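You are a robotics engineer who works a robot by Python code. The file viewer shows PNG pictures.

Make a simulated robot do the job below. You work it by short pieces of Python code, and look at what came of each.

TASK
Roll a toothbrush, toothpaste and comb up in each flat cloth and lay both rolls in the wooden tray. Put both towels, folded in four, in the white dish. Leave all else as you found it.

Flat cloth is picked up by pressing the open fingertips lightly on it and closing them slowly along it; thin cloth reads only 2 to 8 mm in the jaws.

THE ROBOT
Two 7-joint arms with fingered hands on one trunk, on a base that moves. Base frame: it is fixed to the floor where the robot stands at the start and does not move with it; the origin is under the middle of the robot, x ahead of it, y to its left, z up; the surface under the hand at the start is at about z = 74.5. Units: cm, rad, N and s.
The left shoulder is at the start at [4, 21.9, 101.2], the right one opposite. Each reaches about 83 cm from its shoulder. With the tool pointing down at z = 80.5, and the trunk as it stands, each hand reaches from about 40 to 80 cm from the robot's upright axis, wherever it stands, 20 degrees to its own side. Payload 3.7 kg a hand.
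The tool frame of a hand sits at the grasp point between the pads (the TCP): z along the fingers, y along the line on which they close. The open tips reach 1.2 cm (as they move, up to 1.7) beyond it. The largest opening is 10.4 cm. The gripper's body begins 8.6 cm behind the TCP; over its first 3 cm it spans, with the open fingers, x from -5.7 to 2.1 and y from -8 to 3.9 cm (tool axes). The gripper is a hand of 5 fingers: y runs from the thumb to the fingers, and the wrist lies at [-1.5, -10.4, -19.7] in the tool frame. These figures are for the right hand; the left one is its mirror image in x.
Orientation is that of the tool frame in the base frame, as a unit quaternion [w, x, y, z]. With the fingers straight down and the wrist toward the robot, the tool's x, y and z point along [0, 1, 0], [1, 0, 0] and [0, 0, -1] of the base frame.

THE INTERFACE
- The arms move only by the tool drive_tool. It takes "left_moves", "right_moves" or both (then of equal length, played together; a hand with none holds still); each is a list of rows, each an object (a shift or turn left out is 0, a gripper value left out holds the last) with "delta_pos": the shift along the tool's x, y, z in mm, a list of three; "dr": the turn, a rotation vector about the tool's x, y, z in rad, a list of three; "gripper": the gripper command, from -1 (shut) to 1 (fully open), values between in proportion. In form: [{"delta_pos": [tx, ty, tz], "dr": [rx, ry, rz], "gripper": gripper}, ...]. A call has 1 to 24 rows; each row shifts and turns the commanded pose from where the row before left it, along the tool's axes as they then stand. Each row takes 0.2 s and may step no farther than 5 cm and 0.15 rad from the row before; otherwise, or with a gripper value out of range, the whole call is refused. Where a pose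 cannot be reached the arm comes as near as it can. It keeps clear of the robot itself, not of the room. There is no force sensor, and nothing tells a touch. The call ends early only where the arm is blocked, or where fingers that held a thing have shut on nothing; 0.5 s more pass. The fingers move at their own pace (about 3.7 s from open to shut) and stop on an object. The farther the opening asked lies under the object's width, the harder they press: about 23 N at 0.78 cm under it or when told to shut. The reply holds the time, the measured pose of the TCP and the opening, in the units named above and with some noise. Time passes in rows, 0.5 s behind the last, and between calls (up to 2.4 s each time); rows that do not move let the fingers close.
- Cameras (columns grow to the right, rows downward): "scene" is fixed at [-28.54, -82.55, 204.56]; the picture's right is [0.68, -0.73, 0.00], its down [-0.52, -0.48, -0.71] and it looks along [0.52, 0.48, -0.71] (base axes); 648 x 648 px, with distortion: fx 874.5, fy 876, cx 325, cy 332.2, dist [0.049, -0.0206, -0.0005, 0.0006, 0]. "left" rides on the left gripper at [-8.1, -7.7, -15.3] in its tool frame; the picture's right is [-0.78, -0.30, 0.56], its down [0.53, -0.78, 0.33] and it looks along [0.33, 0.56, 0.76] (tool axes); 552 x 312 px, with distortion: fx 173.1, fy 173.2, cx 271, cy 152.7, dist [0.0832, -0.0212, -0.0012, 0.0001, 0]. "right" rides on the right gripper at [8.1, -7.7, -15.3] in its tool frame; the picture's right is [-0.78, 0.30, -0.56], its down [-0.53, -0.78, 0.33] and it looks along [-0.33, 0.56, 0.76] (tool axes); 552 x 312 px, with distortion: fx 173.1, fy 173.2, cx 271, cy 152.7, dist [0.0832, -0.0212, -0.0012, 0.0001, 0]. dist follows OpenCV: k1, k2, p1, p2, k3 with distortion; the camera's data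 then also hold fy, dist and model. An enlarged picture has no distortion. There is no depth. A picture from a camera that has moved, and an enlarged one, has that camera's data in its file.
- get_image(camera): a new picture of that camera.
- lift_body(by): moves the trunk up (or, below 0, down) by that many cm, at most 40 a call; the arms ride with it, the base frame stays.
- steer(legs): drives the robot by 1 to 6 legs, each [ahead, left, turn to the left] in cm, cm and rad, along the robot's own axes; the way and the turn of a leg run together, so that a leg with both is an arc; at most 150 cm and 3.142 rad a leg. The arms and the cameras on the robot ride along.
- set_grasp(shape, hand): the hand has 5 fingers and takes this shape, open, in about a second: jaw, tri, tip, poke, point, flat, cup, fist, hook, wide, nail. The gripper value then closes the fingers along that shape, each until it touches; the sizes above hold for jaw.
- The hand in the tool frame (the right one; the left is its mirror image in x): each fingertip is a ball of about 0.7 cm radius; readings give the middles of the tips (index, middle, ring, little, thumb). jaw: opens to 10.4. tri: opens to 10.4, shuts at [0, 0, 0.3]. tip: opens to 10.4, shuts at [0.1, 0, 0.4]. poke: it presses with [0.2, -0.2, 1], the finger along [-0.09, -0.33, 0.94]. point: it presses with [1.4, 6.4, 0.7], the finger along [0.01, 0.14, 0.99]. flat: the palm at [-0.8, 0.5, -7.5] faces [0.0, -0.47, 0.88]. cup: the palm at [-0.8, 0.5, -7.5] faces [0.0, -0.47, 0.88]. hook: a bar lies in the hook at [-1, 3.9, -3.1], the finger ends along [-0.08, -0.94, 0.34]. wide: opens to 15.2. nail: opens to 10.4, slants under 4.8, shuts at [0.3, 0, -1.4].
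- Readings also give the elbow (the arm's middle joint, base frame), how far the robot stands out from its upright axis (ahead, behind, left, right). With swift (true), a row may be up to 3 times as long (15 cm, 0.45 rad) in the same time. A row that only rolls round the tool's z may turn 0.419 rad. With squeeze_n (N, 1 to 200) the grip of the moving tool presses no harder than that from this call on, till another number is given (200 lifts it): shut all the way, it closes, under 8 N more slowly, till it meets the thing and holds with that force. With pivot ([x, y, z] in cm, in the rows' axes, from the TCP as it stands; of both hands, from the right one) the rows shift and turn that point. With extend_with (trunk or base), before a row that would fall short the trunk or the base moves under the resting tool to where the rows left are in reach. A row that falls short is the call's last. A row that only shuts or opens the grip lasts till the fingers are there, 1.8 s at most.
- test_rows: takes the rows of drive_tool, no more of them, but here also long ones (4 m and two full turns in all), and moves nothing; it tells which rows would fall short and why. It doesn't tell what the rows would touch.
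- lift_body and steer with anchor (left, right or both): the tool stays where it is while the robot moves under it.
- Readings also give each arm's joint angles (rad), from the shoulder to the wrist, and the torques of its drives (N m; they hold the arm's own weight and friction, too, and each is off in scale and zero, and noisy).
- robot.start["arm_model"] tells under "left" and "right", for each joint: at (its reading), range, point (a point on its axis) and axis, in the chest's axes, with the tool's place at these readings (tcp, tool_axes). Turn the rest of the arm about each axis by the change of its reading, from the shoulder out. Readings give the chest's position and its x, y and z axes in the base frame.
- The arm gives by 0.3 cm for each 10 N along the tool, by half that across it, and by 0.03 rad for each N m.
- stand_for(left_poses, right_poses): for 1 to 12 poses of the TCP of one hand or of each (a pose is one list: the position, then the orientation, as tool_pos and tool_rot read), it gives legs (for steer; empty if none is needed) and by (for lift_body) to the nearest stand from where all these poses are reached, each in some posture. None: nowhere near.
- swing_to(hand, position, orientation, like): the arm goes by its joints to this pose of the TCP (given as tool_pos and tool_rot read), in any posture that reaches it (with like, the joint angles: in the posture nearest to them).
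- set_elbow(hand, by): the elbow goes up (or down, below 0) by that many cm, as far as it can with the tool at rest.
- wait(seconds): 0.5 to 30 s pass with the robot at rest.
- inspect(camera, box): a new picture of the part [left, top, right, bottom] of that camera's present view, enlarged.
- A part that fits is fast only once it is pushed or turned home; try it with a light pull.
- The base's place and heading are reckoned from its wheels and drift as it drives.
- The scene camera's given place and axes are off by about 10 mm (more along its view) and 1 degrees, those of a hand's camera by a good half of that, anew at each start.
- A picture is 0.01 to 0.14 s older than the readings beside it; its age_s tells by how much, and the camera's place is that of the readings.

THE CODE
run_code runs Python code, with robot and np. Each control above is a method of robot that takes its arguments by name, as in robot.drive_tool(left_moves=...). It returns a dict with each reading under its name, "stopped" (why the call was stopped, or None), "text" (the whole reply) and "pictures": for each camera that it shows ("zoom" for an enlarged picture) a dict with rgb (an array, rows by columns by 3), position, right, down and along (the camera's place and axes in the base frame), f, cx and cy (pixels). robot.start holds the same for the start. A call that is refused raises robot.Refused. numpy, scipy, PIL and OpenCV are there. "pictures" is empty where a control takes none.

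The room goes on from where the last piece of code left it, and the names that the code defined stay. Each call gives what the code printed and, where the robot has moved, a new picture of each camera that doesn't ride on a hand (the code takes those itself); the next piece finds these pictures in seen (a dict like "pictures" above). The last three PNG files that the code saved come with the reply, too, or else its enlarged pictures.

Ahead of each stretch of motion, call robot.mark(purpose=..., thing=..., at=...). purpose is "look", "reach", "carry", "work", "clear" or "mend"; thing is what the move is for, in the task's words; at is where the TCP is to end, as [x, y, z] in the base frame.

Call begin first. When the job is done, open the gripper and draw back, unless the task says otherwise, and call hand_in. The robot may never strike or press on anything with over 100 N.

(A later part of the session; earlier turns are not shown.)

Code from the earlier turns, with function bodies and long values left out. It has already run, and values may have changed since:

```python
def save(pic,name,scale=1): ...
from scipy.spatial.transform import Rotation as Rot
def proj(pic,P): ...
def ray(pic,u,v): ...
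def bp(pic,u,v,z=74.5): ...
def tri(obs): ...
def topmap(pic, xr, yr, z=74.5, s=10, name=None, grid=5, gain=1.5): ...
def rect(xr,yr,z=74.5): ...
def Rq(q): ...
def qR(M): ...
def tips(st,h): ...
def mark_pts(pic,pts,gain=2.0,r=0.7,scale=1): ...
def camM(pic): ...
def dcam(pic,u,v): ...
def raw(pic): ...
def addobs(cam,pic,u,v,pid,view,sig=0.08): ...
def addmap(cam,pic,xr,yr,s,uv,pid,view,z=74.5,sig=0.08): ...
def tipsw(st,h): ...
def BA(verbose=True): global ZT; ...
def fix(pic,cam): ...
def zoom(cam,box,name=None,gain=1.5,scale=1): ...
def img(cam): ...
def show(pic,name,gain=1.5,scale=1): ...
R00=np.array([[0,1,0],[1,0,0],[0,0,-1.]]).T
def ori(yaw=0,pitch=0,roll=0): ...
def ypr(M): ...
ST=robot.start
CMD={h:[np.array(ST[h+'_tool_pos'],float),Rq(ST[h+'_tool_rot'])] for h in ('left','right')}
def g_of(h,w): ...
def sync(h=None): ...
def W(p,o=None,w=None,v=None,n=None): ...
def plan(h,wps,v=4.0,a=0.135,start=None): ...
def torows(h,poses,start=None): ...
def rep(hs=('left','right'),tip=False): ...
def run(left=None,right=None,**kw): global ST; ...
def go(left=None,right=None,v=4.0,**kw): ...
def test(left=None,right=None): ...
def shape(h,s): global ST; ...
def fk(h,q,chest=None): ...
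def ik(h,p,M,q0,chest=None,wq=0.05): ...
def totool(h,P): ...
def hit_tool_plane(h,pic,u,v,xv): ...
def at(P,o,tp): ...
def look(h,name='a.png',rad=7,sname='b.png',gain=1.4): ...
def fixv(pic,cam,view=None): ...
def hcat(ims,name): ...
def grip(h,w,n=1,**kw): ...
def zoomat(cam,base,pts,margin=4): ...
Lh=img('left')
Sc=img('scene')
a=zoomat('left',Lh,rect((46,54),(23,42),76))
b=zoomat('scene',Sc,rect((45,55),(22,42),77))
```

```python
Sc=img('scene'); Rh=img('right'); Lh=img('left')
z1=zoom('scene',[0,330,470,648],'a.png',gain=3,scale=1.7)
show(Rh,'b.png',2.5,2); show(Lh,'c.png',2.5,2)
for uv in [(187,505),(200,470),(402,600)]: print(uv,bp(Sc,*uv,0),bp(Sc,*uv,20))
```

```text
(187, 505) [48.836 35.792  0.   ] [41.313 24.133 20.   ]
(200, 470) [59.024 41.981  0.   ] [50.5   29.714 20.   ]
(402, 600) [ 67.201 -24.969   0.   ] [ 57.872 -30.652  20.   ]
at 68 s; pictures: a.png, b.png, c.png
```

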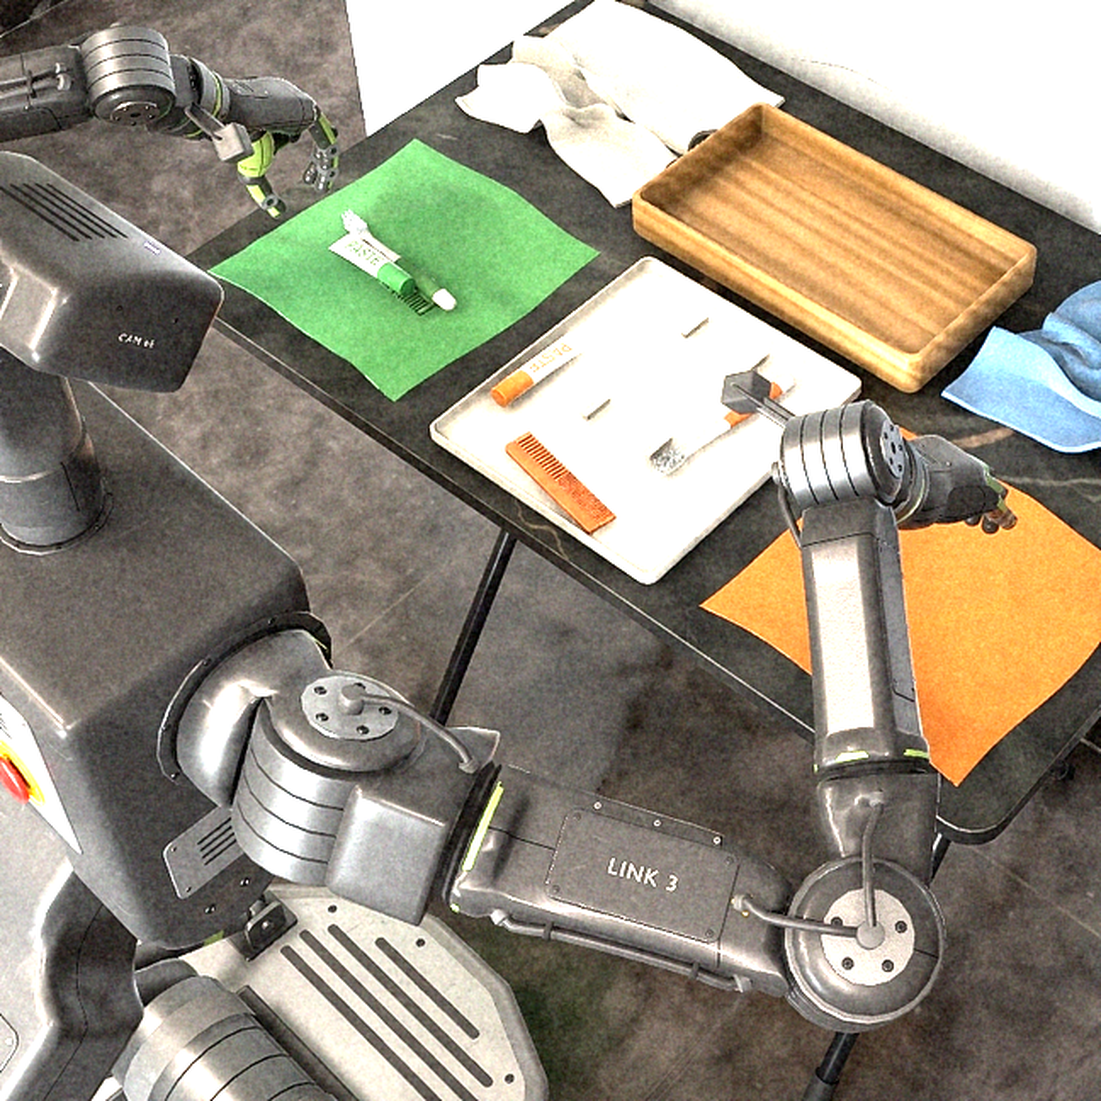

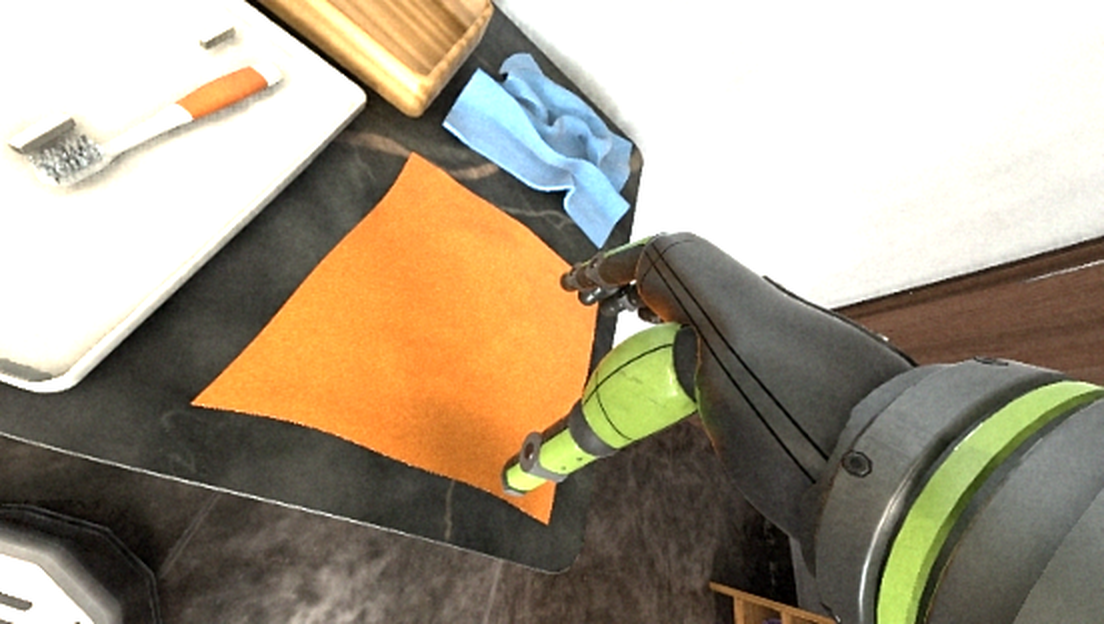

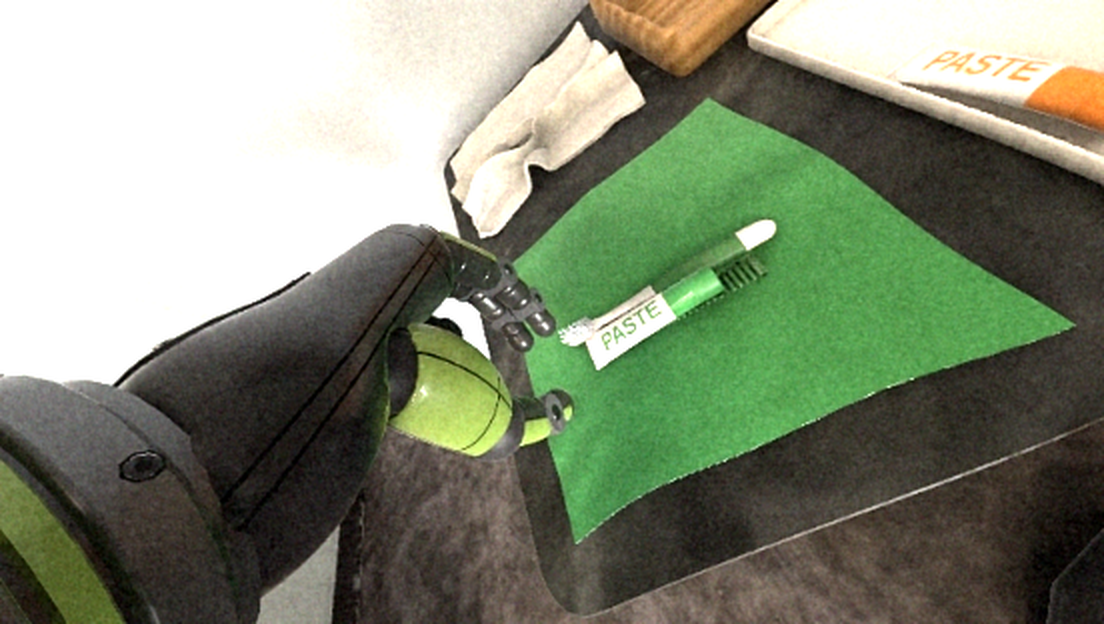

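```python
def o2(pitch=0,yaw=0,roll=0): return Rot.from_euler('YXZ',[pitch,roll,yaw],degrees=True).as_matrix()@R00
q0=np.array(ST['right_joint angles'])
pR=np.array([44,-17,86.]); MR=o2(0,15)
q1,er=ik('right',pR,MR,np.array([1.124,0.8,-1.0,2.0,1.0,-1.517,0.77])); print(q1.round(2),er)
for s in np.linspace(0,1,11):
    p,M,J=fk('right',q0+(q1-q0)*s); print(round(s,1),p.round(0),'cam',(p+M@[8.1,-7.7,-15.3]).round(0),'thumb',(p+M@[0,-6,0]).round(0),'fing',(p+M@[-3,6,0]).round(0))
ch=np.array(ST['chest position'])+[0,32,0]
for dz in (0,8):
  for h,sg,q in (('left',1,np.array(ST['left_joint angles'])),('right',-1,q1)):
    for x,z,pt in ((42,75.5,0),(46,80,15),(52.5,76.5,40)):
        q,er=ik(h,np.array([x,32+sg*9.5,z]),o2(pt,-sg*12),q,chest=ch+[0,0,dz]); print(dz,h,x,pt,q.round(2),round(er,2))
  q=np.array(ST['left_joint angles'])
  for x,z,pt in ((49.5,76.5,-20),(51,77,20),(52.5,77.5,60)):
        q,er=ik('left',np.array([x,31,z]),o2(pt),q,chest=ch+[0,0,dz]); print(dz,'roll',x,pt,q.round(2),round(er,2),fk('left',q,ch+[0,0,dz])[2][3].round(0))
```

```text
[ 1.16  0.91 -0.92  2.22  1.05 -1.57  0.86] 4.1624820326347e-05
0.0 [ 49. -28.  87.] cam [ 42. -20. 102.] thumb [ 43. -28.  87.] fing [ 55. -31.  87.]
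0.1 [ 48. -17.  90.] cam [ 41. -18. 108.] thumb [ 42. -17.  90.] fing [ 54. -19.  88.]
0.2 [45. -8. 97.] cam [ 42. -20. 112.] thumb [39. -9. 99.] fing [50. -9. 93.]
0.3 [ 44.  -5. 106.] cam [ 45. -23. 114.] thumb [ 39.  -7. 110.] fing [ 47.  -3. 101.]
0.4 [ 45.  -7. 114.] cam [ 47. -25. 111.] thumb [ 42. -10. 118.] fing [ 46.  -2. 109.]
0.5 [ 49. -10. 118.] cam [ 48. -25. 106.] thumb [ 48. -16. 120.] fing [ 48.  -4. 116.]
0.6 [ 54. -14. 116.] cam [ 46. -22. 101.] thumb [ 54. -20. 116.] fing [ 53.  -8. 118.]
0.7 [ 57. -17. 109.] cam [ 42. -19.  98.] thumb [ 56. -22. 107.] fing [ 58. -12. 114.]
0.8 [ 56. -17. 100.] cam [ 38. -15.  98.] thumb [ 54. -22.  97.] fing [ 60. -15. 105.]
0.9 [ 52. -17.  92.] cam [ 35. -13. 100.] thumb [ 47. -20.  90.] fing [ 58. -17.  95.]
1.0 [ 44. -17.  86.] cam [ 34. -11. 101.] thumb [ 38. -19.  86.] fing [ 51. -18.  86.]
0 left 42 0 [ 1.03  0.7  -1.2   2.24  0.65 -1.56  1.14] 0.0
0 left 46 15 [ 1.18  0.59 -1.07  1.91  1.04 -1.66  0.94] 0.0
0 left 52.5 40 [ 1.26  0.29 -1.05  1.07  1.24 -1.75  0.52] 0.0
0 right 42 0 [ 0.97  0.69 -1.14  2.25  0.63 -1.58  1.1 ] 0.0
0 right 46 15 [ 1.13  0.57 -1.01  1.91  1.01 -1.7   0.91] 0.0
0 right 52.5 40 [ 1.24  0.28 -1.    1.07  1.19 -1.78  0.51] 0.0
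0 roll 49.5 -20 [ 1.01  0.28 -1.33  1.96  0.08 -1.68  1.35] 0.0 [30. 61. 85.]
0 roll 51 20 [ 1.12  0.1  -0.97  1.41  0.73 -1.82  0.97] 0.0 [33. 55. 88.]
0 roll 52.5 60 [ 1.47 -0.28 -1.09  0.13  1.21 -1.83  0.43] 2.24 [34. 43. 99.]
8 left 42 0 [ 0.82  0.7  -1.24  2.15  0.42 -1.41  1.11] 0.0
8 left 46 15 [ 1.    0.59 -1.1   1.87  0.87 -1.54  0.9 ] 0.0
8 left 52.5 40 [ 1.13  0.25 -1.04  0.99  1.13 -1.63  0.44] 0.0
8 right 42 0 [ 0.8   0.7  -1.22  2.15  0.42 -1.41  1.09] 0.0
8 right 46 15 [ 0.98  0.59 -1.08  1.87  0.87 -1.54  0.89] 0.0
8 right 52.5 40 [ 1.12  0.25 -1.02  0.99  1.11 -1.64  0.44] 0.0
8 roll 49.5 -20 [ 0.83  0.29 -1.36  1.84 -0.1  -1.52  1.37] 0.0 [27. 61. 89.]
8 roll 51 20 [ 0.97  0.09 -1.    1.36  0.61 -1.68  0.93] 0.0 [31. 55. 92.]
8 roll 52.5 60 [ 1.34 -0.28 -1.18  0.13  1.24 -1.68  0.42] 2.93 [ 33.  44. 103.]
at 68 s; pictures: none, as the robot has not moved
```

```python
robot.mark(purpose='reach',thing='green cloth',at=[45,14.5,85])
pR=np.array([42,-15.5,85.]); MR=o2(0,12)
q1,er=ik('right',pR,MR,np.array([1.124,0.8,-1.0,2.1,1.0,-1.517,0.77]))
ST=robot.swing_to(hand='right',position=[float(x) for x in pR],orientation=qR(MR),like=[float(x) for x in q1]); CMD['right']=[pR,MR]; rep(['right'])
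ST=robot.steer(legs=[[3,30,0]],anchor='left'); print(ST['robot x, y, heading'],ST['chest position']); rep(); sync()
Sc=img('scene'); Rh=img('right'); Lh=img('left')
a=zoomat('left',Lh,rect((38,66),(18,44),75)); r=zoomat('right',Rh,rect((38,66),(18,46),75)); b=zoomat('scene',Sc,rect((36,68),(16,48),75))
hcat([topmap(fixv(a,'left'),(35,68),(16,48),z=74.9,s=18,grid=2,gain=1.2),topmap(fixv(r,'right'),(35,68),(16,48),z=74.9,s=18,grid=2,gain=1.2),topmap(b,(35,68),(16,48),z=74.9,s=18,grid=2,gain=1.4)],'m1.png')
```

```text
right pos [ 42.02 -15.54  85.01] ypr [11.9  0.1 -0.1] w 10.38 err [ 0.02 -0.04  0.01] elb [24.29, -45.01, 93.0]
   q [1.131, 0.862, -0.918, 2.307, 0.981, -1.665, 0.991] tq [14.82, 2.84, 5.39, 1.13, -0.63, 0.68, 0.15]
t 73.1 stopped None
[2.63, 29.93, 0.003] [2.87, 29.93, 101.15]
left pos [45.2  37.95 83.95] ypr [-0.1 -4.9  0.2] w 2.68 err [-0.3  -0.05 -0.05] elb [33.42, 67.09, 92.79]
   q [1.236, 0.553, -1.161, 2.283, 0.719, -1.89, 1.386] tq [14.49, 0.14, 5.5, -0.05, -0.85, -0.01, -0.04]
right pos [44.79 14.41 84.96] ypr [12.   0.1  0.1] w 10.38 err [ 2.79 29.91 -0.04] elb [27.09, -14.9, 92.99]
   q [1.131, 0.86, -0.918, 2.309, 0.981, -1.667, 0.993] tq [15.23, 2.71, 5.27, 0.93, -0.68, 0.61, 0.17]
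t 79.6 stopped None
at 80 s; pictures: scene, m1.png
```

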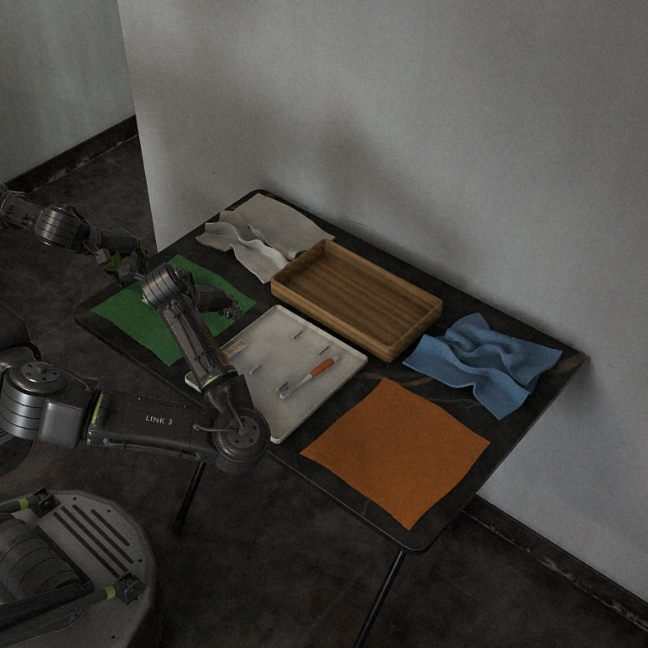

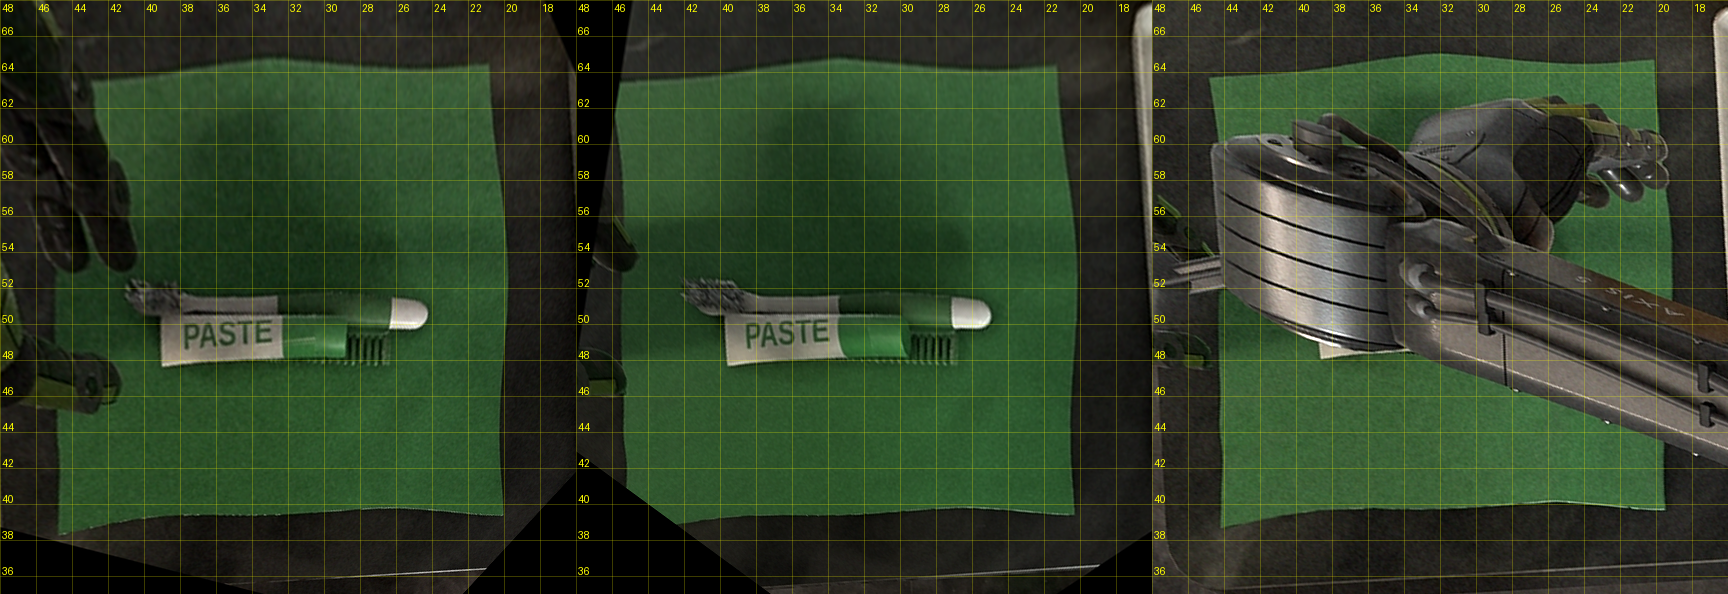

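```python
DR=np.array([-0.35,0.6,0])
def scn(pic):
    q=fix(pic,'scene'); q['position']=q['position']+DR; return q
pl=np.array([41.45,41.85,76.2]); pr=np.array([42.3,23.1,75.75])
test(left=[W(pl+[0,0,3],o2(-2,-12)),W(pl),W((46,41.85,80.5),o2(15,-12)),W((52.5,41.85,77),o2(40,-12))],right=[W(pr+[0,0,3],o2(-2,12)),W(pr),W((46,23.1,80),o2(15,12)),W((52.5,23.1,76.5),o2(40,12))])
robot.mark(purpose='reach',thing='green cloth',at=list(pr))
shape('right','tri')
go(left=[W(pl+[0.3,-0.2,3.2],o2(-2,-12),w=2.7,n=9),W(pl+[0,0,0.8],n=4)],right=[W(pr+[0.3,-0.5,3.2],o2(-2,12),w=2.7,n=9),W(pr+[0,0,0.8],n=4)]); rep(tip=True)
def both(xr,yr,z=74.9,s=18,name='m1.png',scene=True,grid=2,cams=('left','right')):
    global VW
    VW={}; ims=[]
    for c in cams:
        VW[c]=zoomat(c,img(c),rect(xr,yr,z)); ims.append(topmap(fixv(VW[c],c),xr,yr,z=z,s=s,grid=grid,gain=1.3))
    if scene:
        VW['scene']=scn(zoomat('scene',scn(img('scene')),rect(xr,yr,z))); ims.append(topmap(VW['scene'],xr,yr,z=z,s=s,grid=grid,gain=1.5))
    if name: hcat(ims,name)
def handviews(xr,yr,z=75,names=('a.png','b.png'),gain=1.5):
    for c,n in zip(('left','right'),names): show(zoomat(c,img(c),rect(xr,yr,z)),n,gain,2)
handviews((37,54),(18,47))
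```

```text
every row is in reach
left fingertips at the last pose, as now bent (base frame): [[53.7, 40.6, 75.5], [53.9, 42.3, 75.3], [55.9, 44.6, 81.3], [56.4, 45.8, 81.8], [50.6, 42.4, 78.2]]
right fingertips at the last pose, as now bent (base frame): [[56.5, 25.0, 72.8], [56.8, 23.4, 72.4], [57.3, 21.7, 72.5], [58.6, 20.2, 73.9], [47.9, 22.0, 80.1]]
left pos [41.46 41.95 77.08] ypr [-12.1  -1.9   0.4] w 2.58 err [0.01 0.1  0.08] elb [27.1, 74.18, 91.4]
   q [1.093, 0.838, -1.264, 2.421, 0.665, -1.56, 1.234] tq [12.17, 2.09, 5.37, 0.63, -0.79, 0.19, -0.07]
   tips [[-0.93, 2.01, 0.41], [0.8, 2.1, 0.46], [2.49, -0.72, -5.37], [3.7, -0.88, -6.18], [-0.03, -2.14, 0.3]]
right pos [42.28 23.27 76.59] ypr [12.  -1.8 -0.3] w 2.65 err [-0.02  0.17  0.04] elb [30.0, -8.3, 87.1]
   q [0.997, 0.602, -1.189, 2.328, 0.569, -1.712, 1.203] tq [16.37, 0.06, 4.66, 2.25, -0.84, 0.21, 0.2]
   tips [[0.93, 2.04, 0.42], [-0.91, 2.0, 0.36], [-2.62, -0.65, -5.49], [-3.62, -0.81, -6.06], [0.08, -2.1, 0.25]]
t 84.1 stopped None
at 84 s; pictures: scene, a.png, b.png
```

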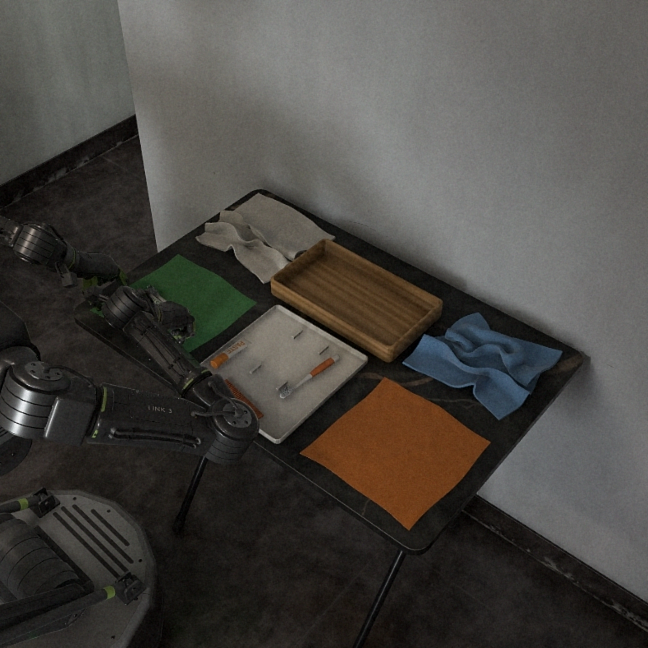

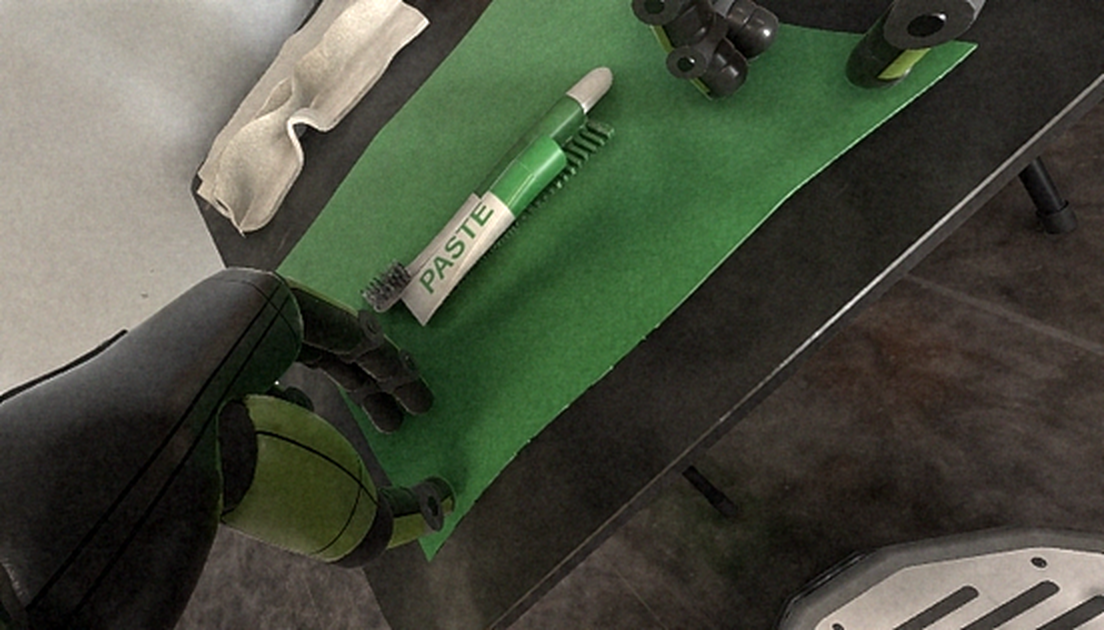

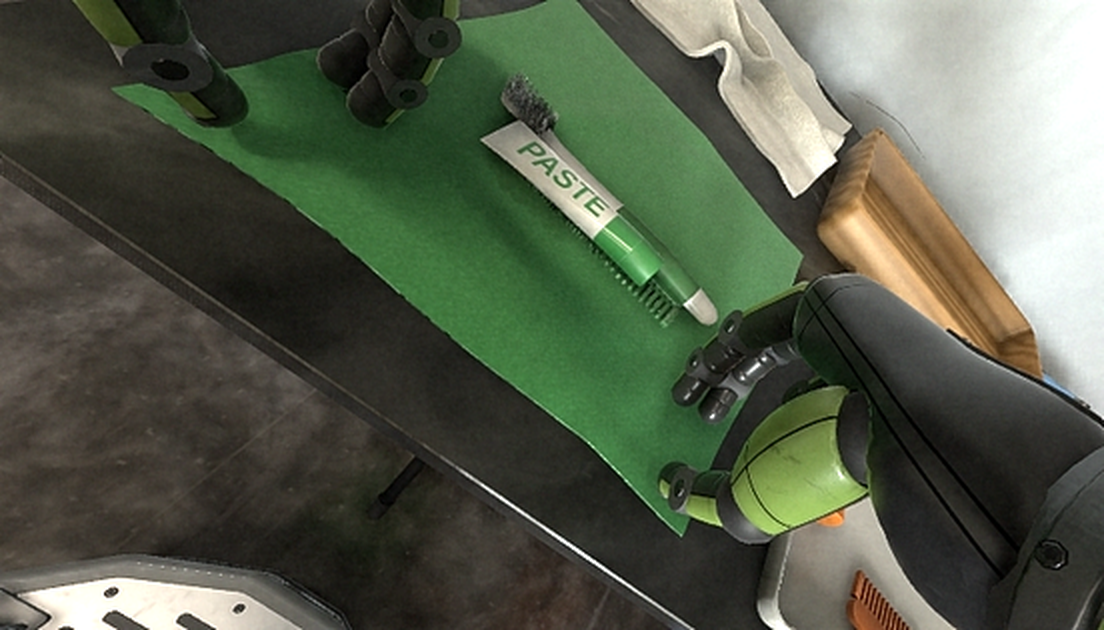

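```python
go(left=[W(pl,n=2)],right=[W(pr,n=2)]); rep(tip=True)
def cross(names=('a.png','b.png'),rad=4,gain=1.8):
    ims=[]
    for c,o in (('left','right'),('right','left')):
        p=np.array(ST[o+'_tool_pos']); ims.append(show(zoomat(c,img(c),[p+np.array(d)*rad for d in ([1,0,0],[-1,0,0],[0,1,0],[0,-1,0],[0,0,.6],[0,0,-.5])]),None,gain,1.5))
    hcat(ims,names[0])
cross()
```

```text
left pos [41.48 41.99 76.22] ypr [-12.   -1.9   0.4] w 2.58 err [0.03 0.14 0.02] elb [26.8, 74.32, 91.01]
   q [1.073, 0.841, -1.278, 2.414, 0.637, -1.543, 1.232] tq [11.53, 2.61, 5.43, 0.77, -0.87, 0.31, -0.07]
   tips [[-0.93, 2.01, 0.41], [0.8, 2.1, 0.46], [2.49, -0.72, -5.37], [3.7, -0.88, -6.18], [-0.03, -2.14, 0.3]]
right pos [42.3  23.18 75.87] ypr [12.  -1.8 -0.4] w 2.65 err [0.   0.08 0.12] elb [29.68, -8.51, 86.79]
   q [0.981, 0.609, -1.199, 2.323, 0.55, -1.695, 1.201] tq [15.18, 1.32, 4.78, 2.68, -0.8, 0.47, 0.15]
   tips [[0.93, 2.04, 0.42], [-0.91, 2.0, 0.36], [-2.62, -0.65, -5.49], [-3.62, -0.81, -6.06], [0.08, -2.1, 0.25]]
t 84.7 stopped None
at 85 s; pictures: scene, a.png
```

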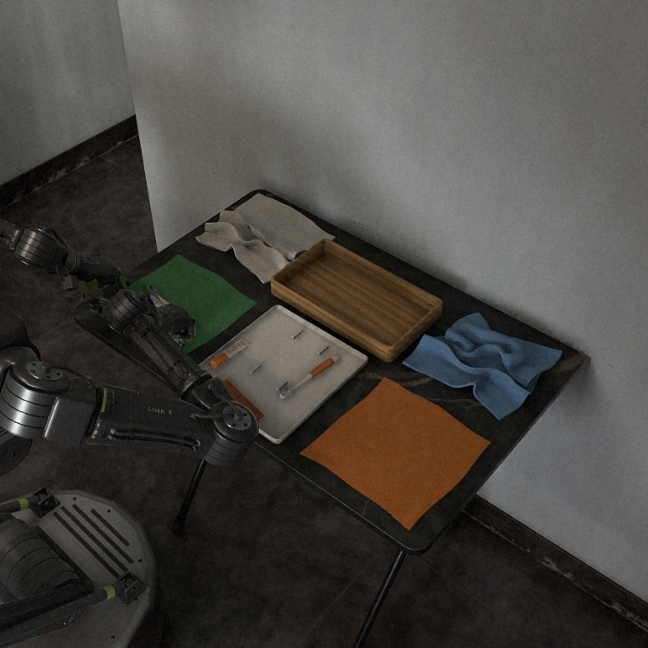

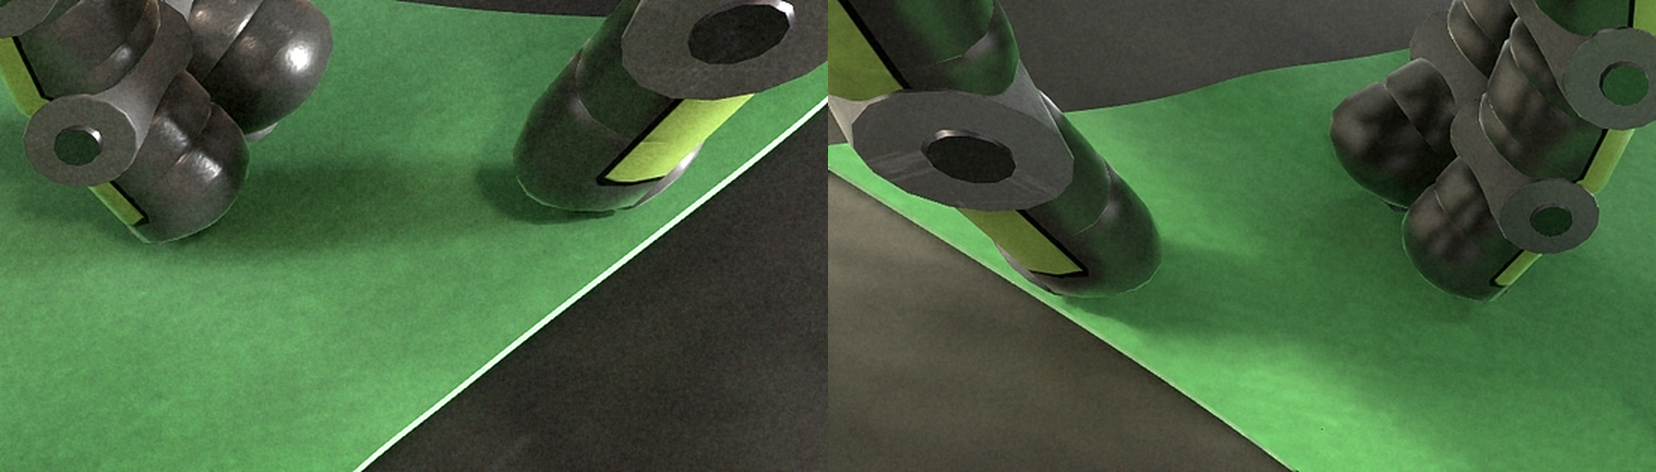

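```python
go(left=[W(pl+[0,0,-0.35],n=1)],right=[W(pr+[0,0,-0.12],n=1)]); rep()
robot.mark(purpose='work',thing='green cloth',at=list(CMD['left'][0]))
go(left=[W(None,w=0,n=4)],right=[W(None,w=0,n=4)],squeeze_n=7); rep(tip=True)
cross(); handviews((37,54),(18,47),names=('b.png','c.png'))
```

```text
left pos [41.47 41.93 76.11] ypr [-12.   -1.8   0.3] w 2.58 err [0.02 0.08 0.26] elb [26.8, 74.31, 90.91]
   q [1.07, 0.84, -1.278, 2.412, 0.634, -1.541, 1.232] tq [10.76, 1.5, 4.16, 0.24, -0.45, 0.08, -0.06]
right pos [42.28 23.24 75.77] ypr [12.  -1.8 -0.3] w 2.62 err [-0.02  0.14  0.14] elb [29.69, -8.51, 86.7]
   q [0.977, 0.607, -1.203, 2.321, 0.545, -1.693, 1.203] tq [15.49, 1.13, 4.66, 2.31, -0.51, 0.06, 0.13]
t 85.5 stopped None
left pos [41.47 41.91 76.14] ypr [-12.1  -2.2   0.3] w 0.0 err [0.02 0.06 0.29] elb [26.8, 74.31, 90.91]
   q [1.068, 0.84, -1.279, 2.414, 0.627, -1.541, 1.234] tq [9.66, 2.4, 3.67, 0.31, -0.2, -0.09, -0.08]
   tips [[-0.81, -0.06, 0.3], [0.91, 0.4, 0.53], [2.51, -0.6, -6.39], [3.62, -0.65, -6.91], [0.03, -0.73, 0.5]]
right pos [42.27 23.21 75.78] ypr [12.  -1.8 -0.3] w 0.0 err [-0.03  0.11  0.15] elb [29.69, -8.51, 86.7]
   q [0.979, 0.607, -1.203, 2.321, 0.545, -1.693, 1.203] tq [14.87, 0.81, 4.56, 2.42, -0.65, 0.23, 0.16]
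   tips [[1.02, 0.05, 0.43], [-0.85, 0.05, 0.4], [-2.48, -0.58, -6.42], [-3.67, -0.62, -7.01], [0.03, -0.55, 0.46]]
t 88.2 stopped None
at 88 s; pictures: scene, a.png, b.png, c.png
```

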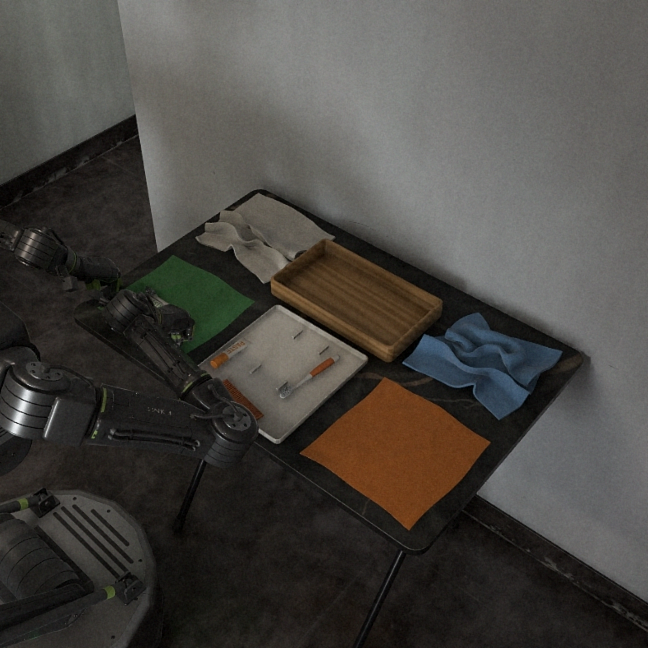

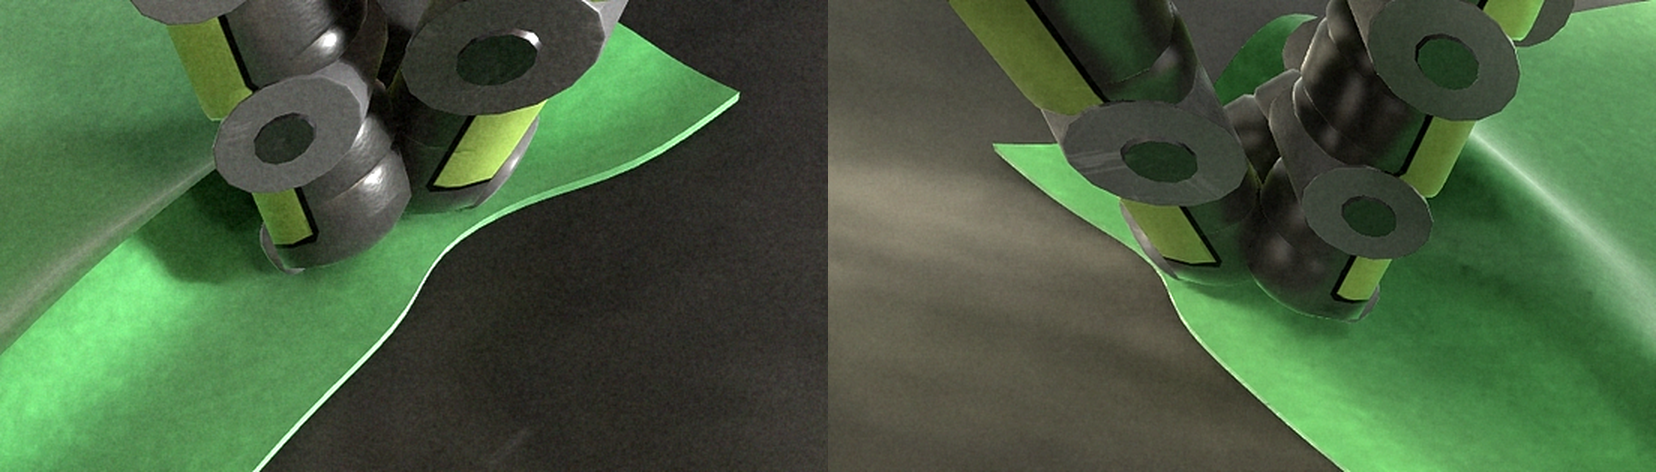

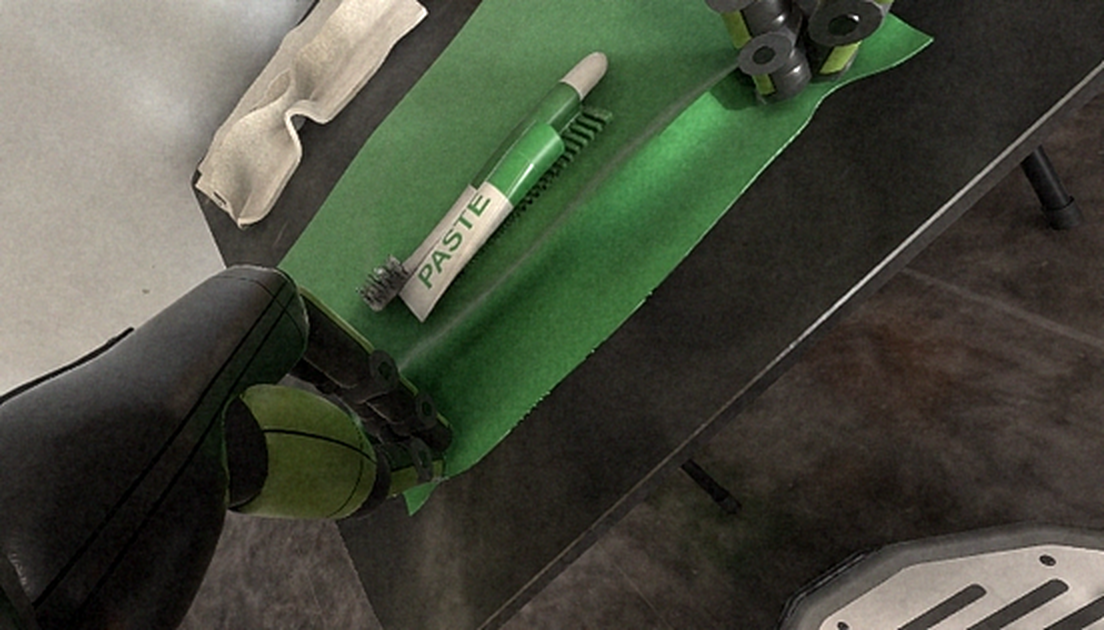

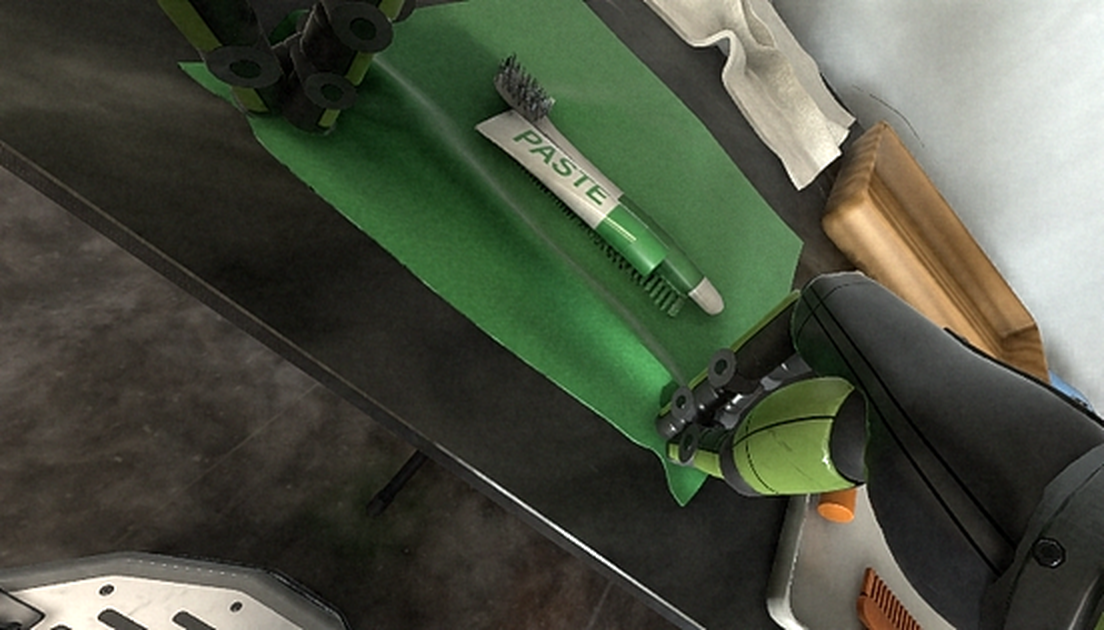

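```python
robot.mark(purpose='mend',thing='green cloth',at=[41.85,41.8,75.75])
go(left=[W((41.75,41.8,75.95),w=3.4,n=6),W((41.85,41.8,75.7),o2(0.8,-12),n=2)],right=[W((42.55,23.15,75.68),w=3.4,n=6),W((42.65,23.15,75.35),o2(0.8,12),n=2)],squeeze_n=200); rep(tip=True)
cross(); handviews((37,54),(18,47),names=('b.png','c.png'))
```

```text
left pos [41.88 41.9  76.02] ypr [-12.1   0.8  -0.1] w 3.44 err [0.03 0.1  0.32] elb [27.18, 74.0, 91.1]
   q [1.084, 0.827, -1.262, 2.368, 0.702, -1.536, 1.206] tq [10.02, 2.47, 4.22, 0.6, -0.44, 0.23, -0.05]
   tips [[-0.9, 2.23, 0.33], [0.93, 2.31, 0.43], [2.57, -0.76, -5.65], [3.61, -0.79, -6.2], [0.07, -2.62, 0.25]]
right pos [42.63 23.3  75.67] ypr [12.1  0.8  0.2] w 1.89 err [-0.02  0.15  0.32] elb [29.91, -8.21, 86.89]
   q [0.988, 0.597, -1.18, 2.279, 0.607, -1.688, 1.18] tq [14.11, 0.72, 3.91, 2.17, -0.22, 0.31, 0.11]
   tips [[0.97, 1.41, 0.27], [-0.98, 1.42, 0.25], [-2.53, -0.66, -5.75], [-3.59, -0.84, -6.28], [-0.01, -1.7, 0.23]]
t 91.5 stopped None
at 92 s; pictures: scene, a.png, b.png, c.png
```

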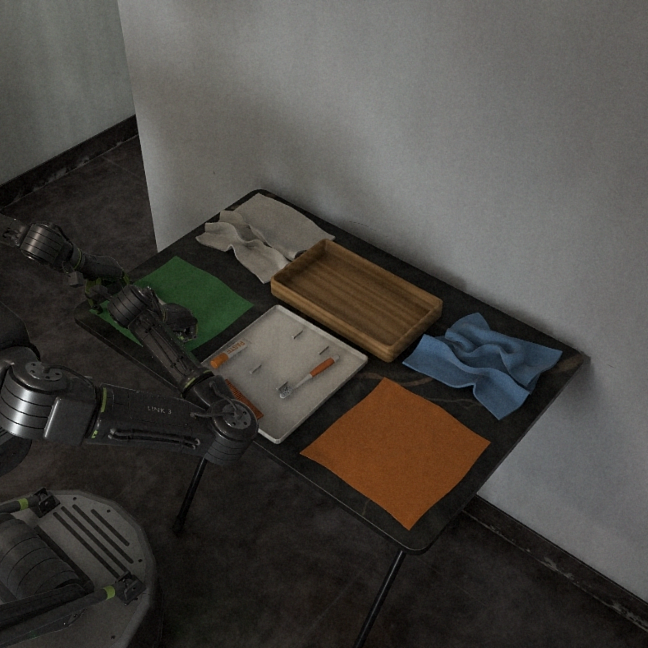

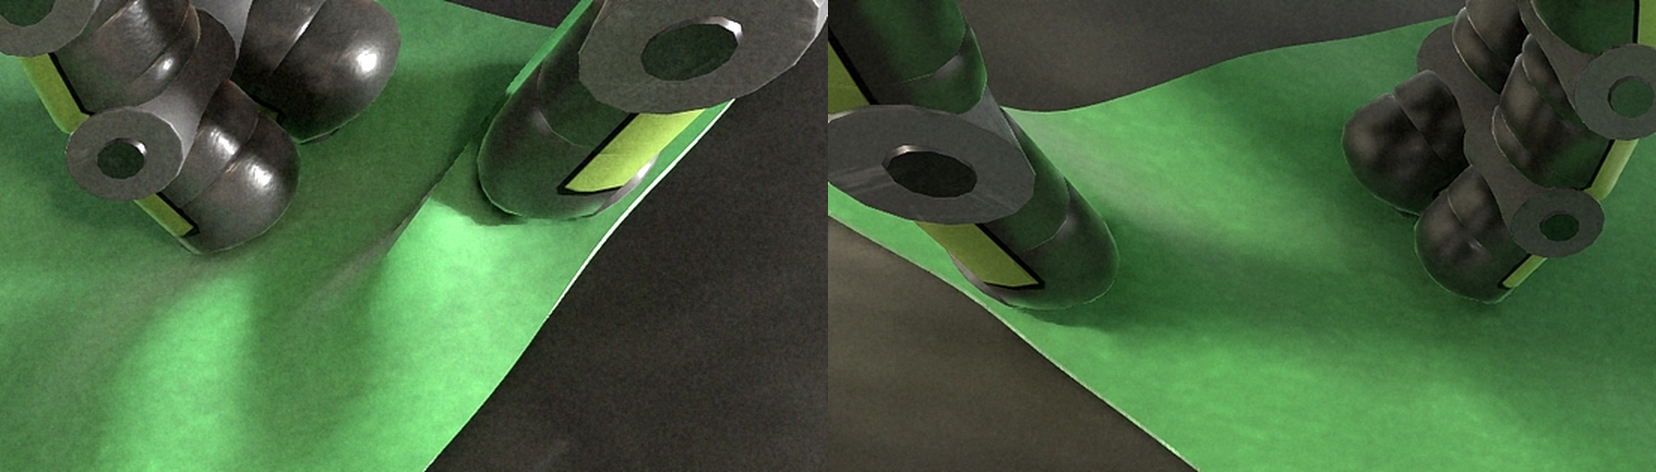

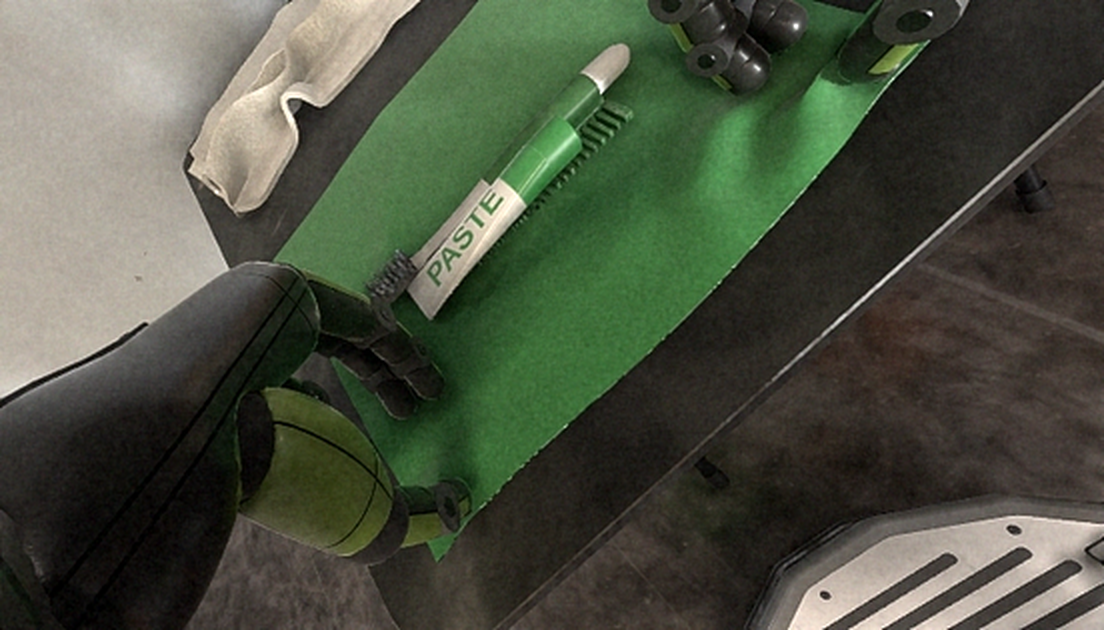

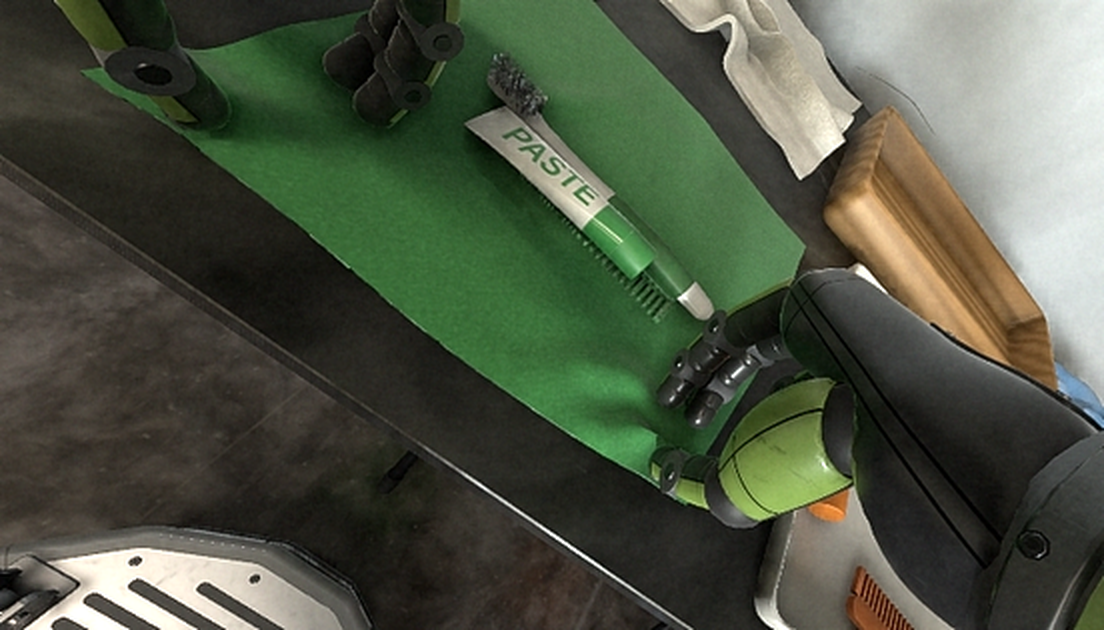

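```python
print({k:v for k,v in robot.get_image(camera='right').items() if 'grip' in k or k=='t'})
robot.mark(purpose='work',thing='green cloth',at=list(CMD['left'][0]))
go(left=[W(None,w=0,n=5)],right=[W(None,w=0,n=5)],squeeze_n=12); rep(tip=True)
cross(); handviews((37,54),(18,47),names=('b.png','c.png'))
```

```text
{}
left pos [41.88 41.77 76.09] ypr [-12.1   0.7  -0.2] w 0.0 err [ 0.03 -0.03  0.39] elb [27.18, 74.0, 91.1]
   q [1.084, 0.826, -1.262, 2.368, 0.702, -1.536, 1.208] tq [9.41, 3.37, 3.17, -0.53, -0.16, -0.68, -0.2]
   tips [[-0.99, 0.3, 0.32], [0.97, 0.2, 0.44], [2.5, -0.54, -6.53], [3.74, -0.64, -7.01], [-0.2, -0.8, 0.4]]
right pos [42.59 23.3  75.56] ypr [12.1  0.9  0.2] w 0.39 err [-0.06  0.15  0.21] elb [29.9, -8.2, 86.81]
   q [0.986, 0.599, -1.182, 2.279, 0.606, -1.686, 1.18] tq [14.6, 1.92, 4.11, 2.07, -0.45, -0.29, 0.1]
   tips [[0.75, 0.48, 0.13], [-0.92, 0.33, 0.21], [-2.53, -0.36, -6.5], [-3.74, -0.55, -7.07], [0.08, -0.35, 0.05]]
t 95.0 stopped None
at 95 s; pictures: scene, a.png, b.png, c.png
```

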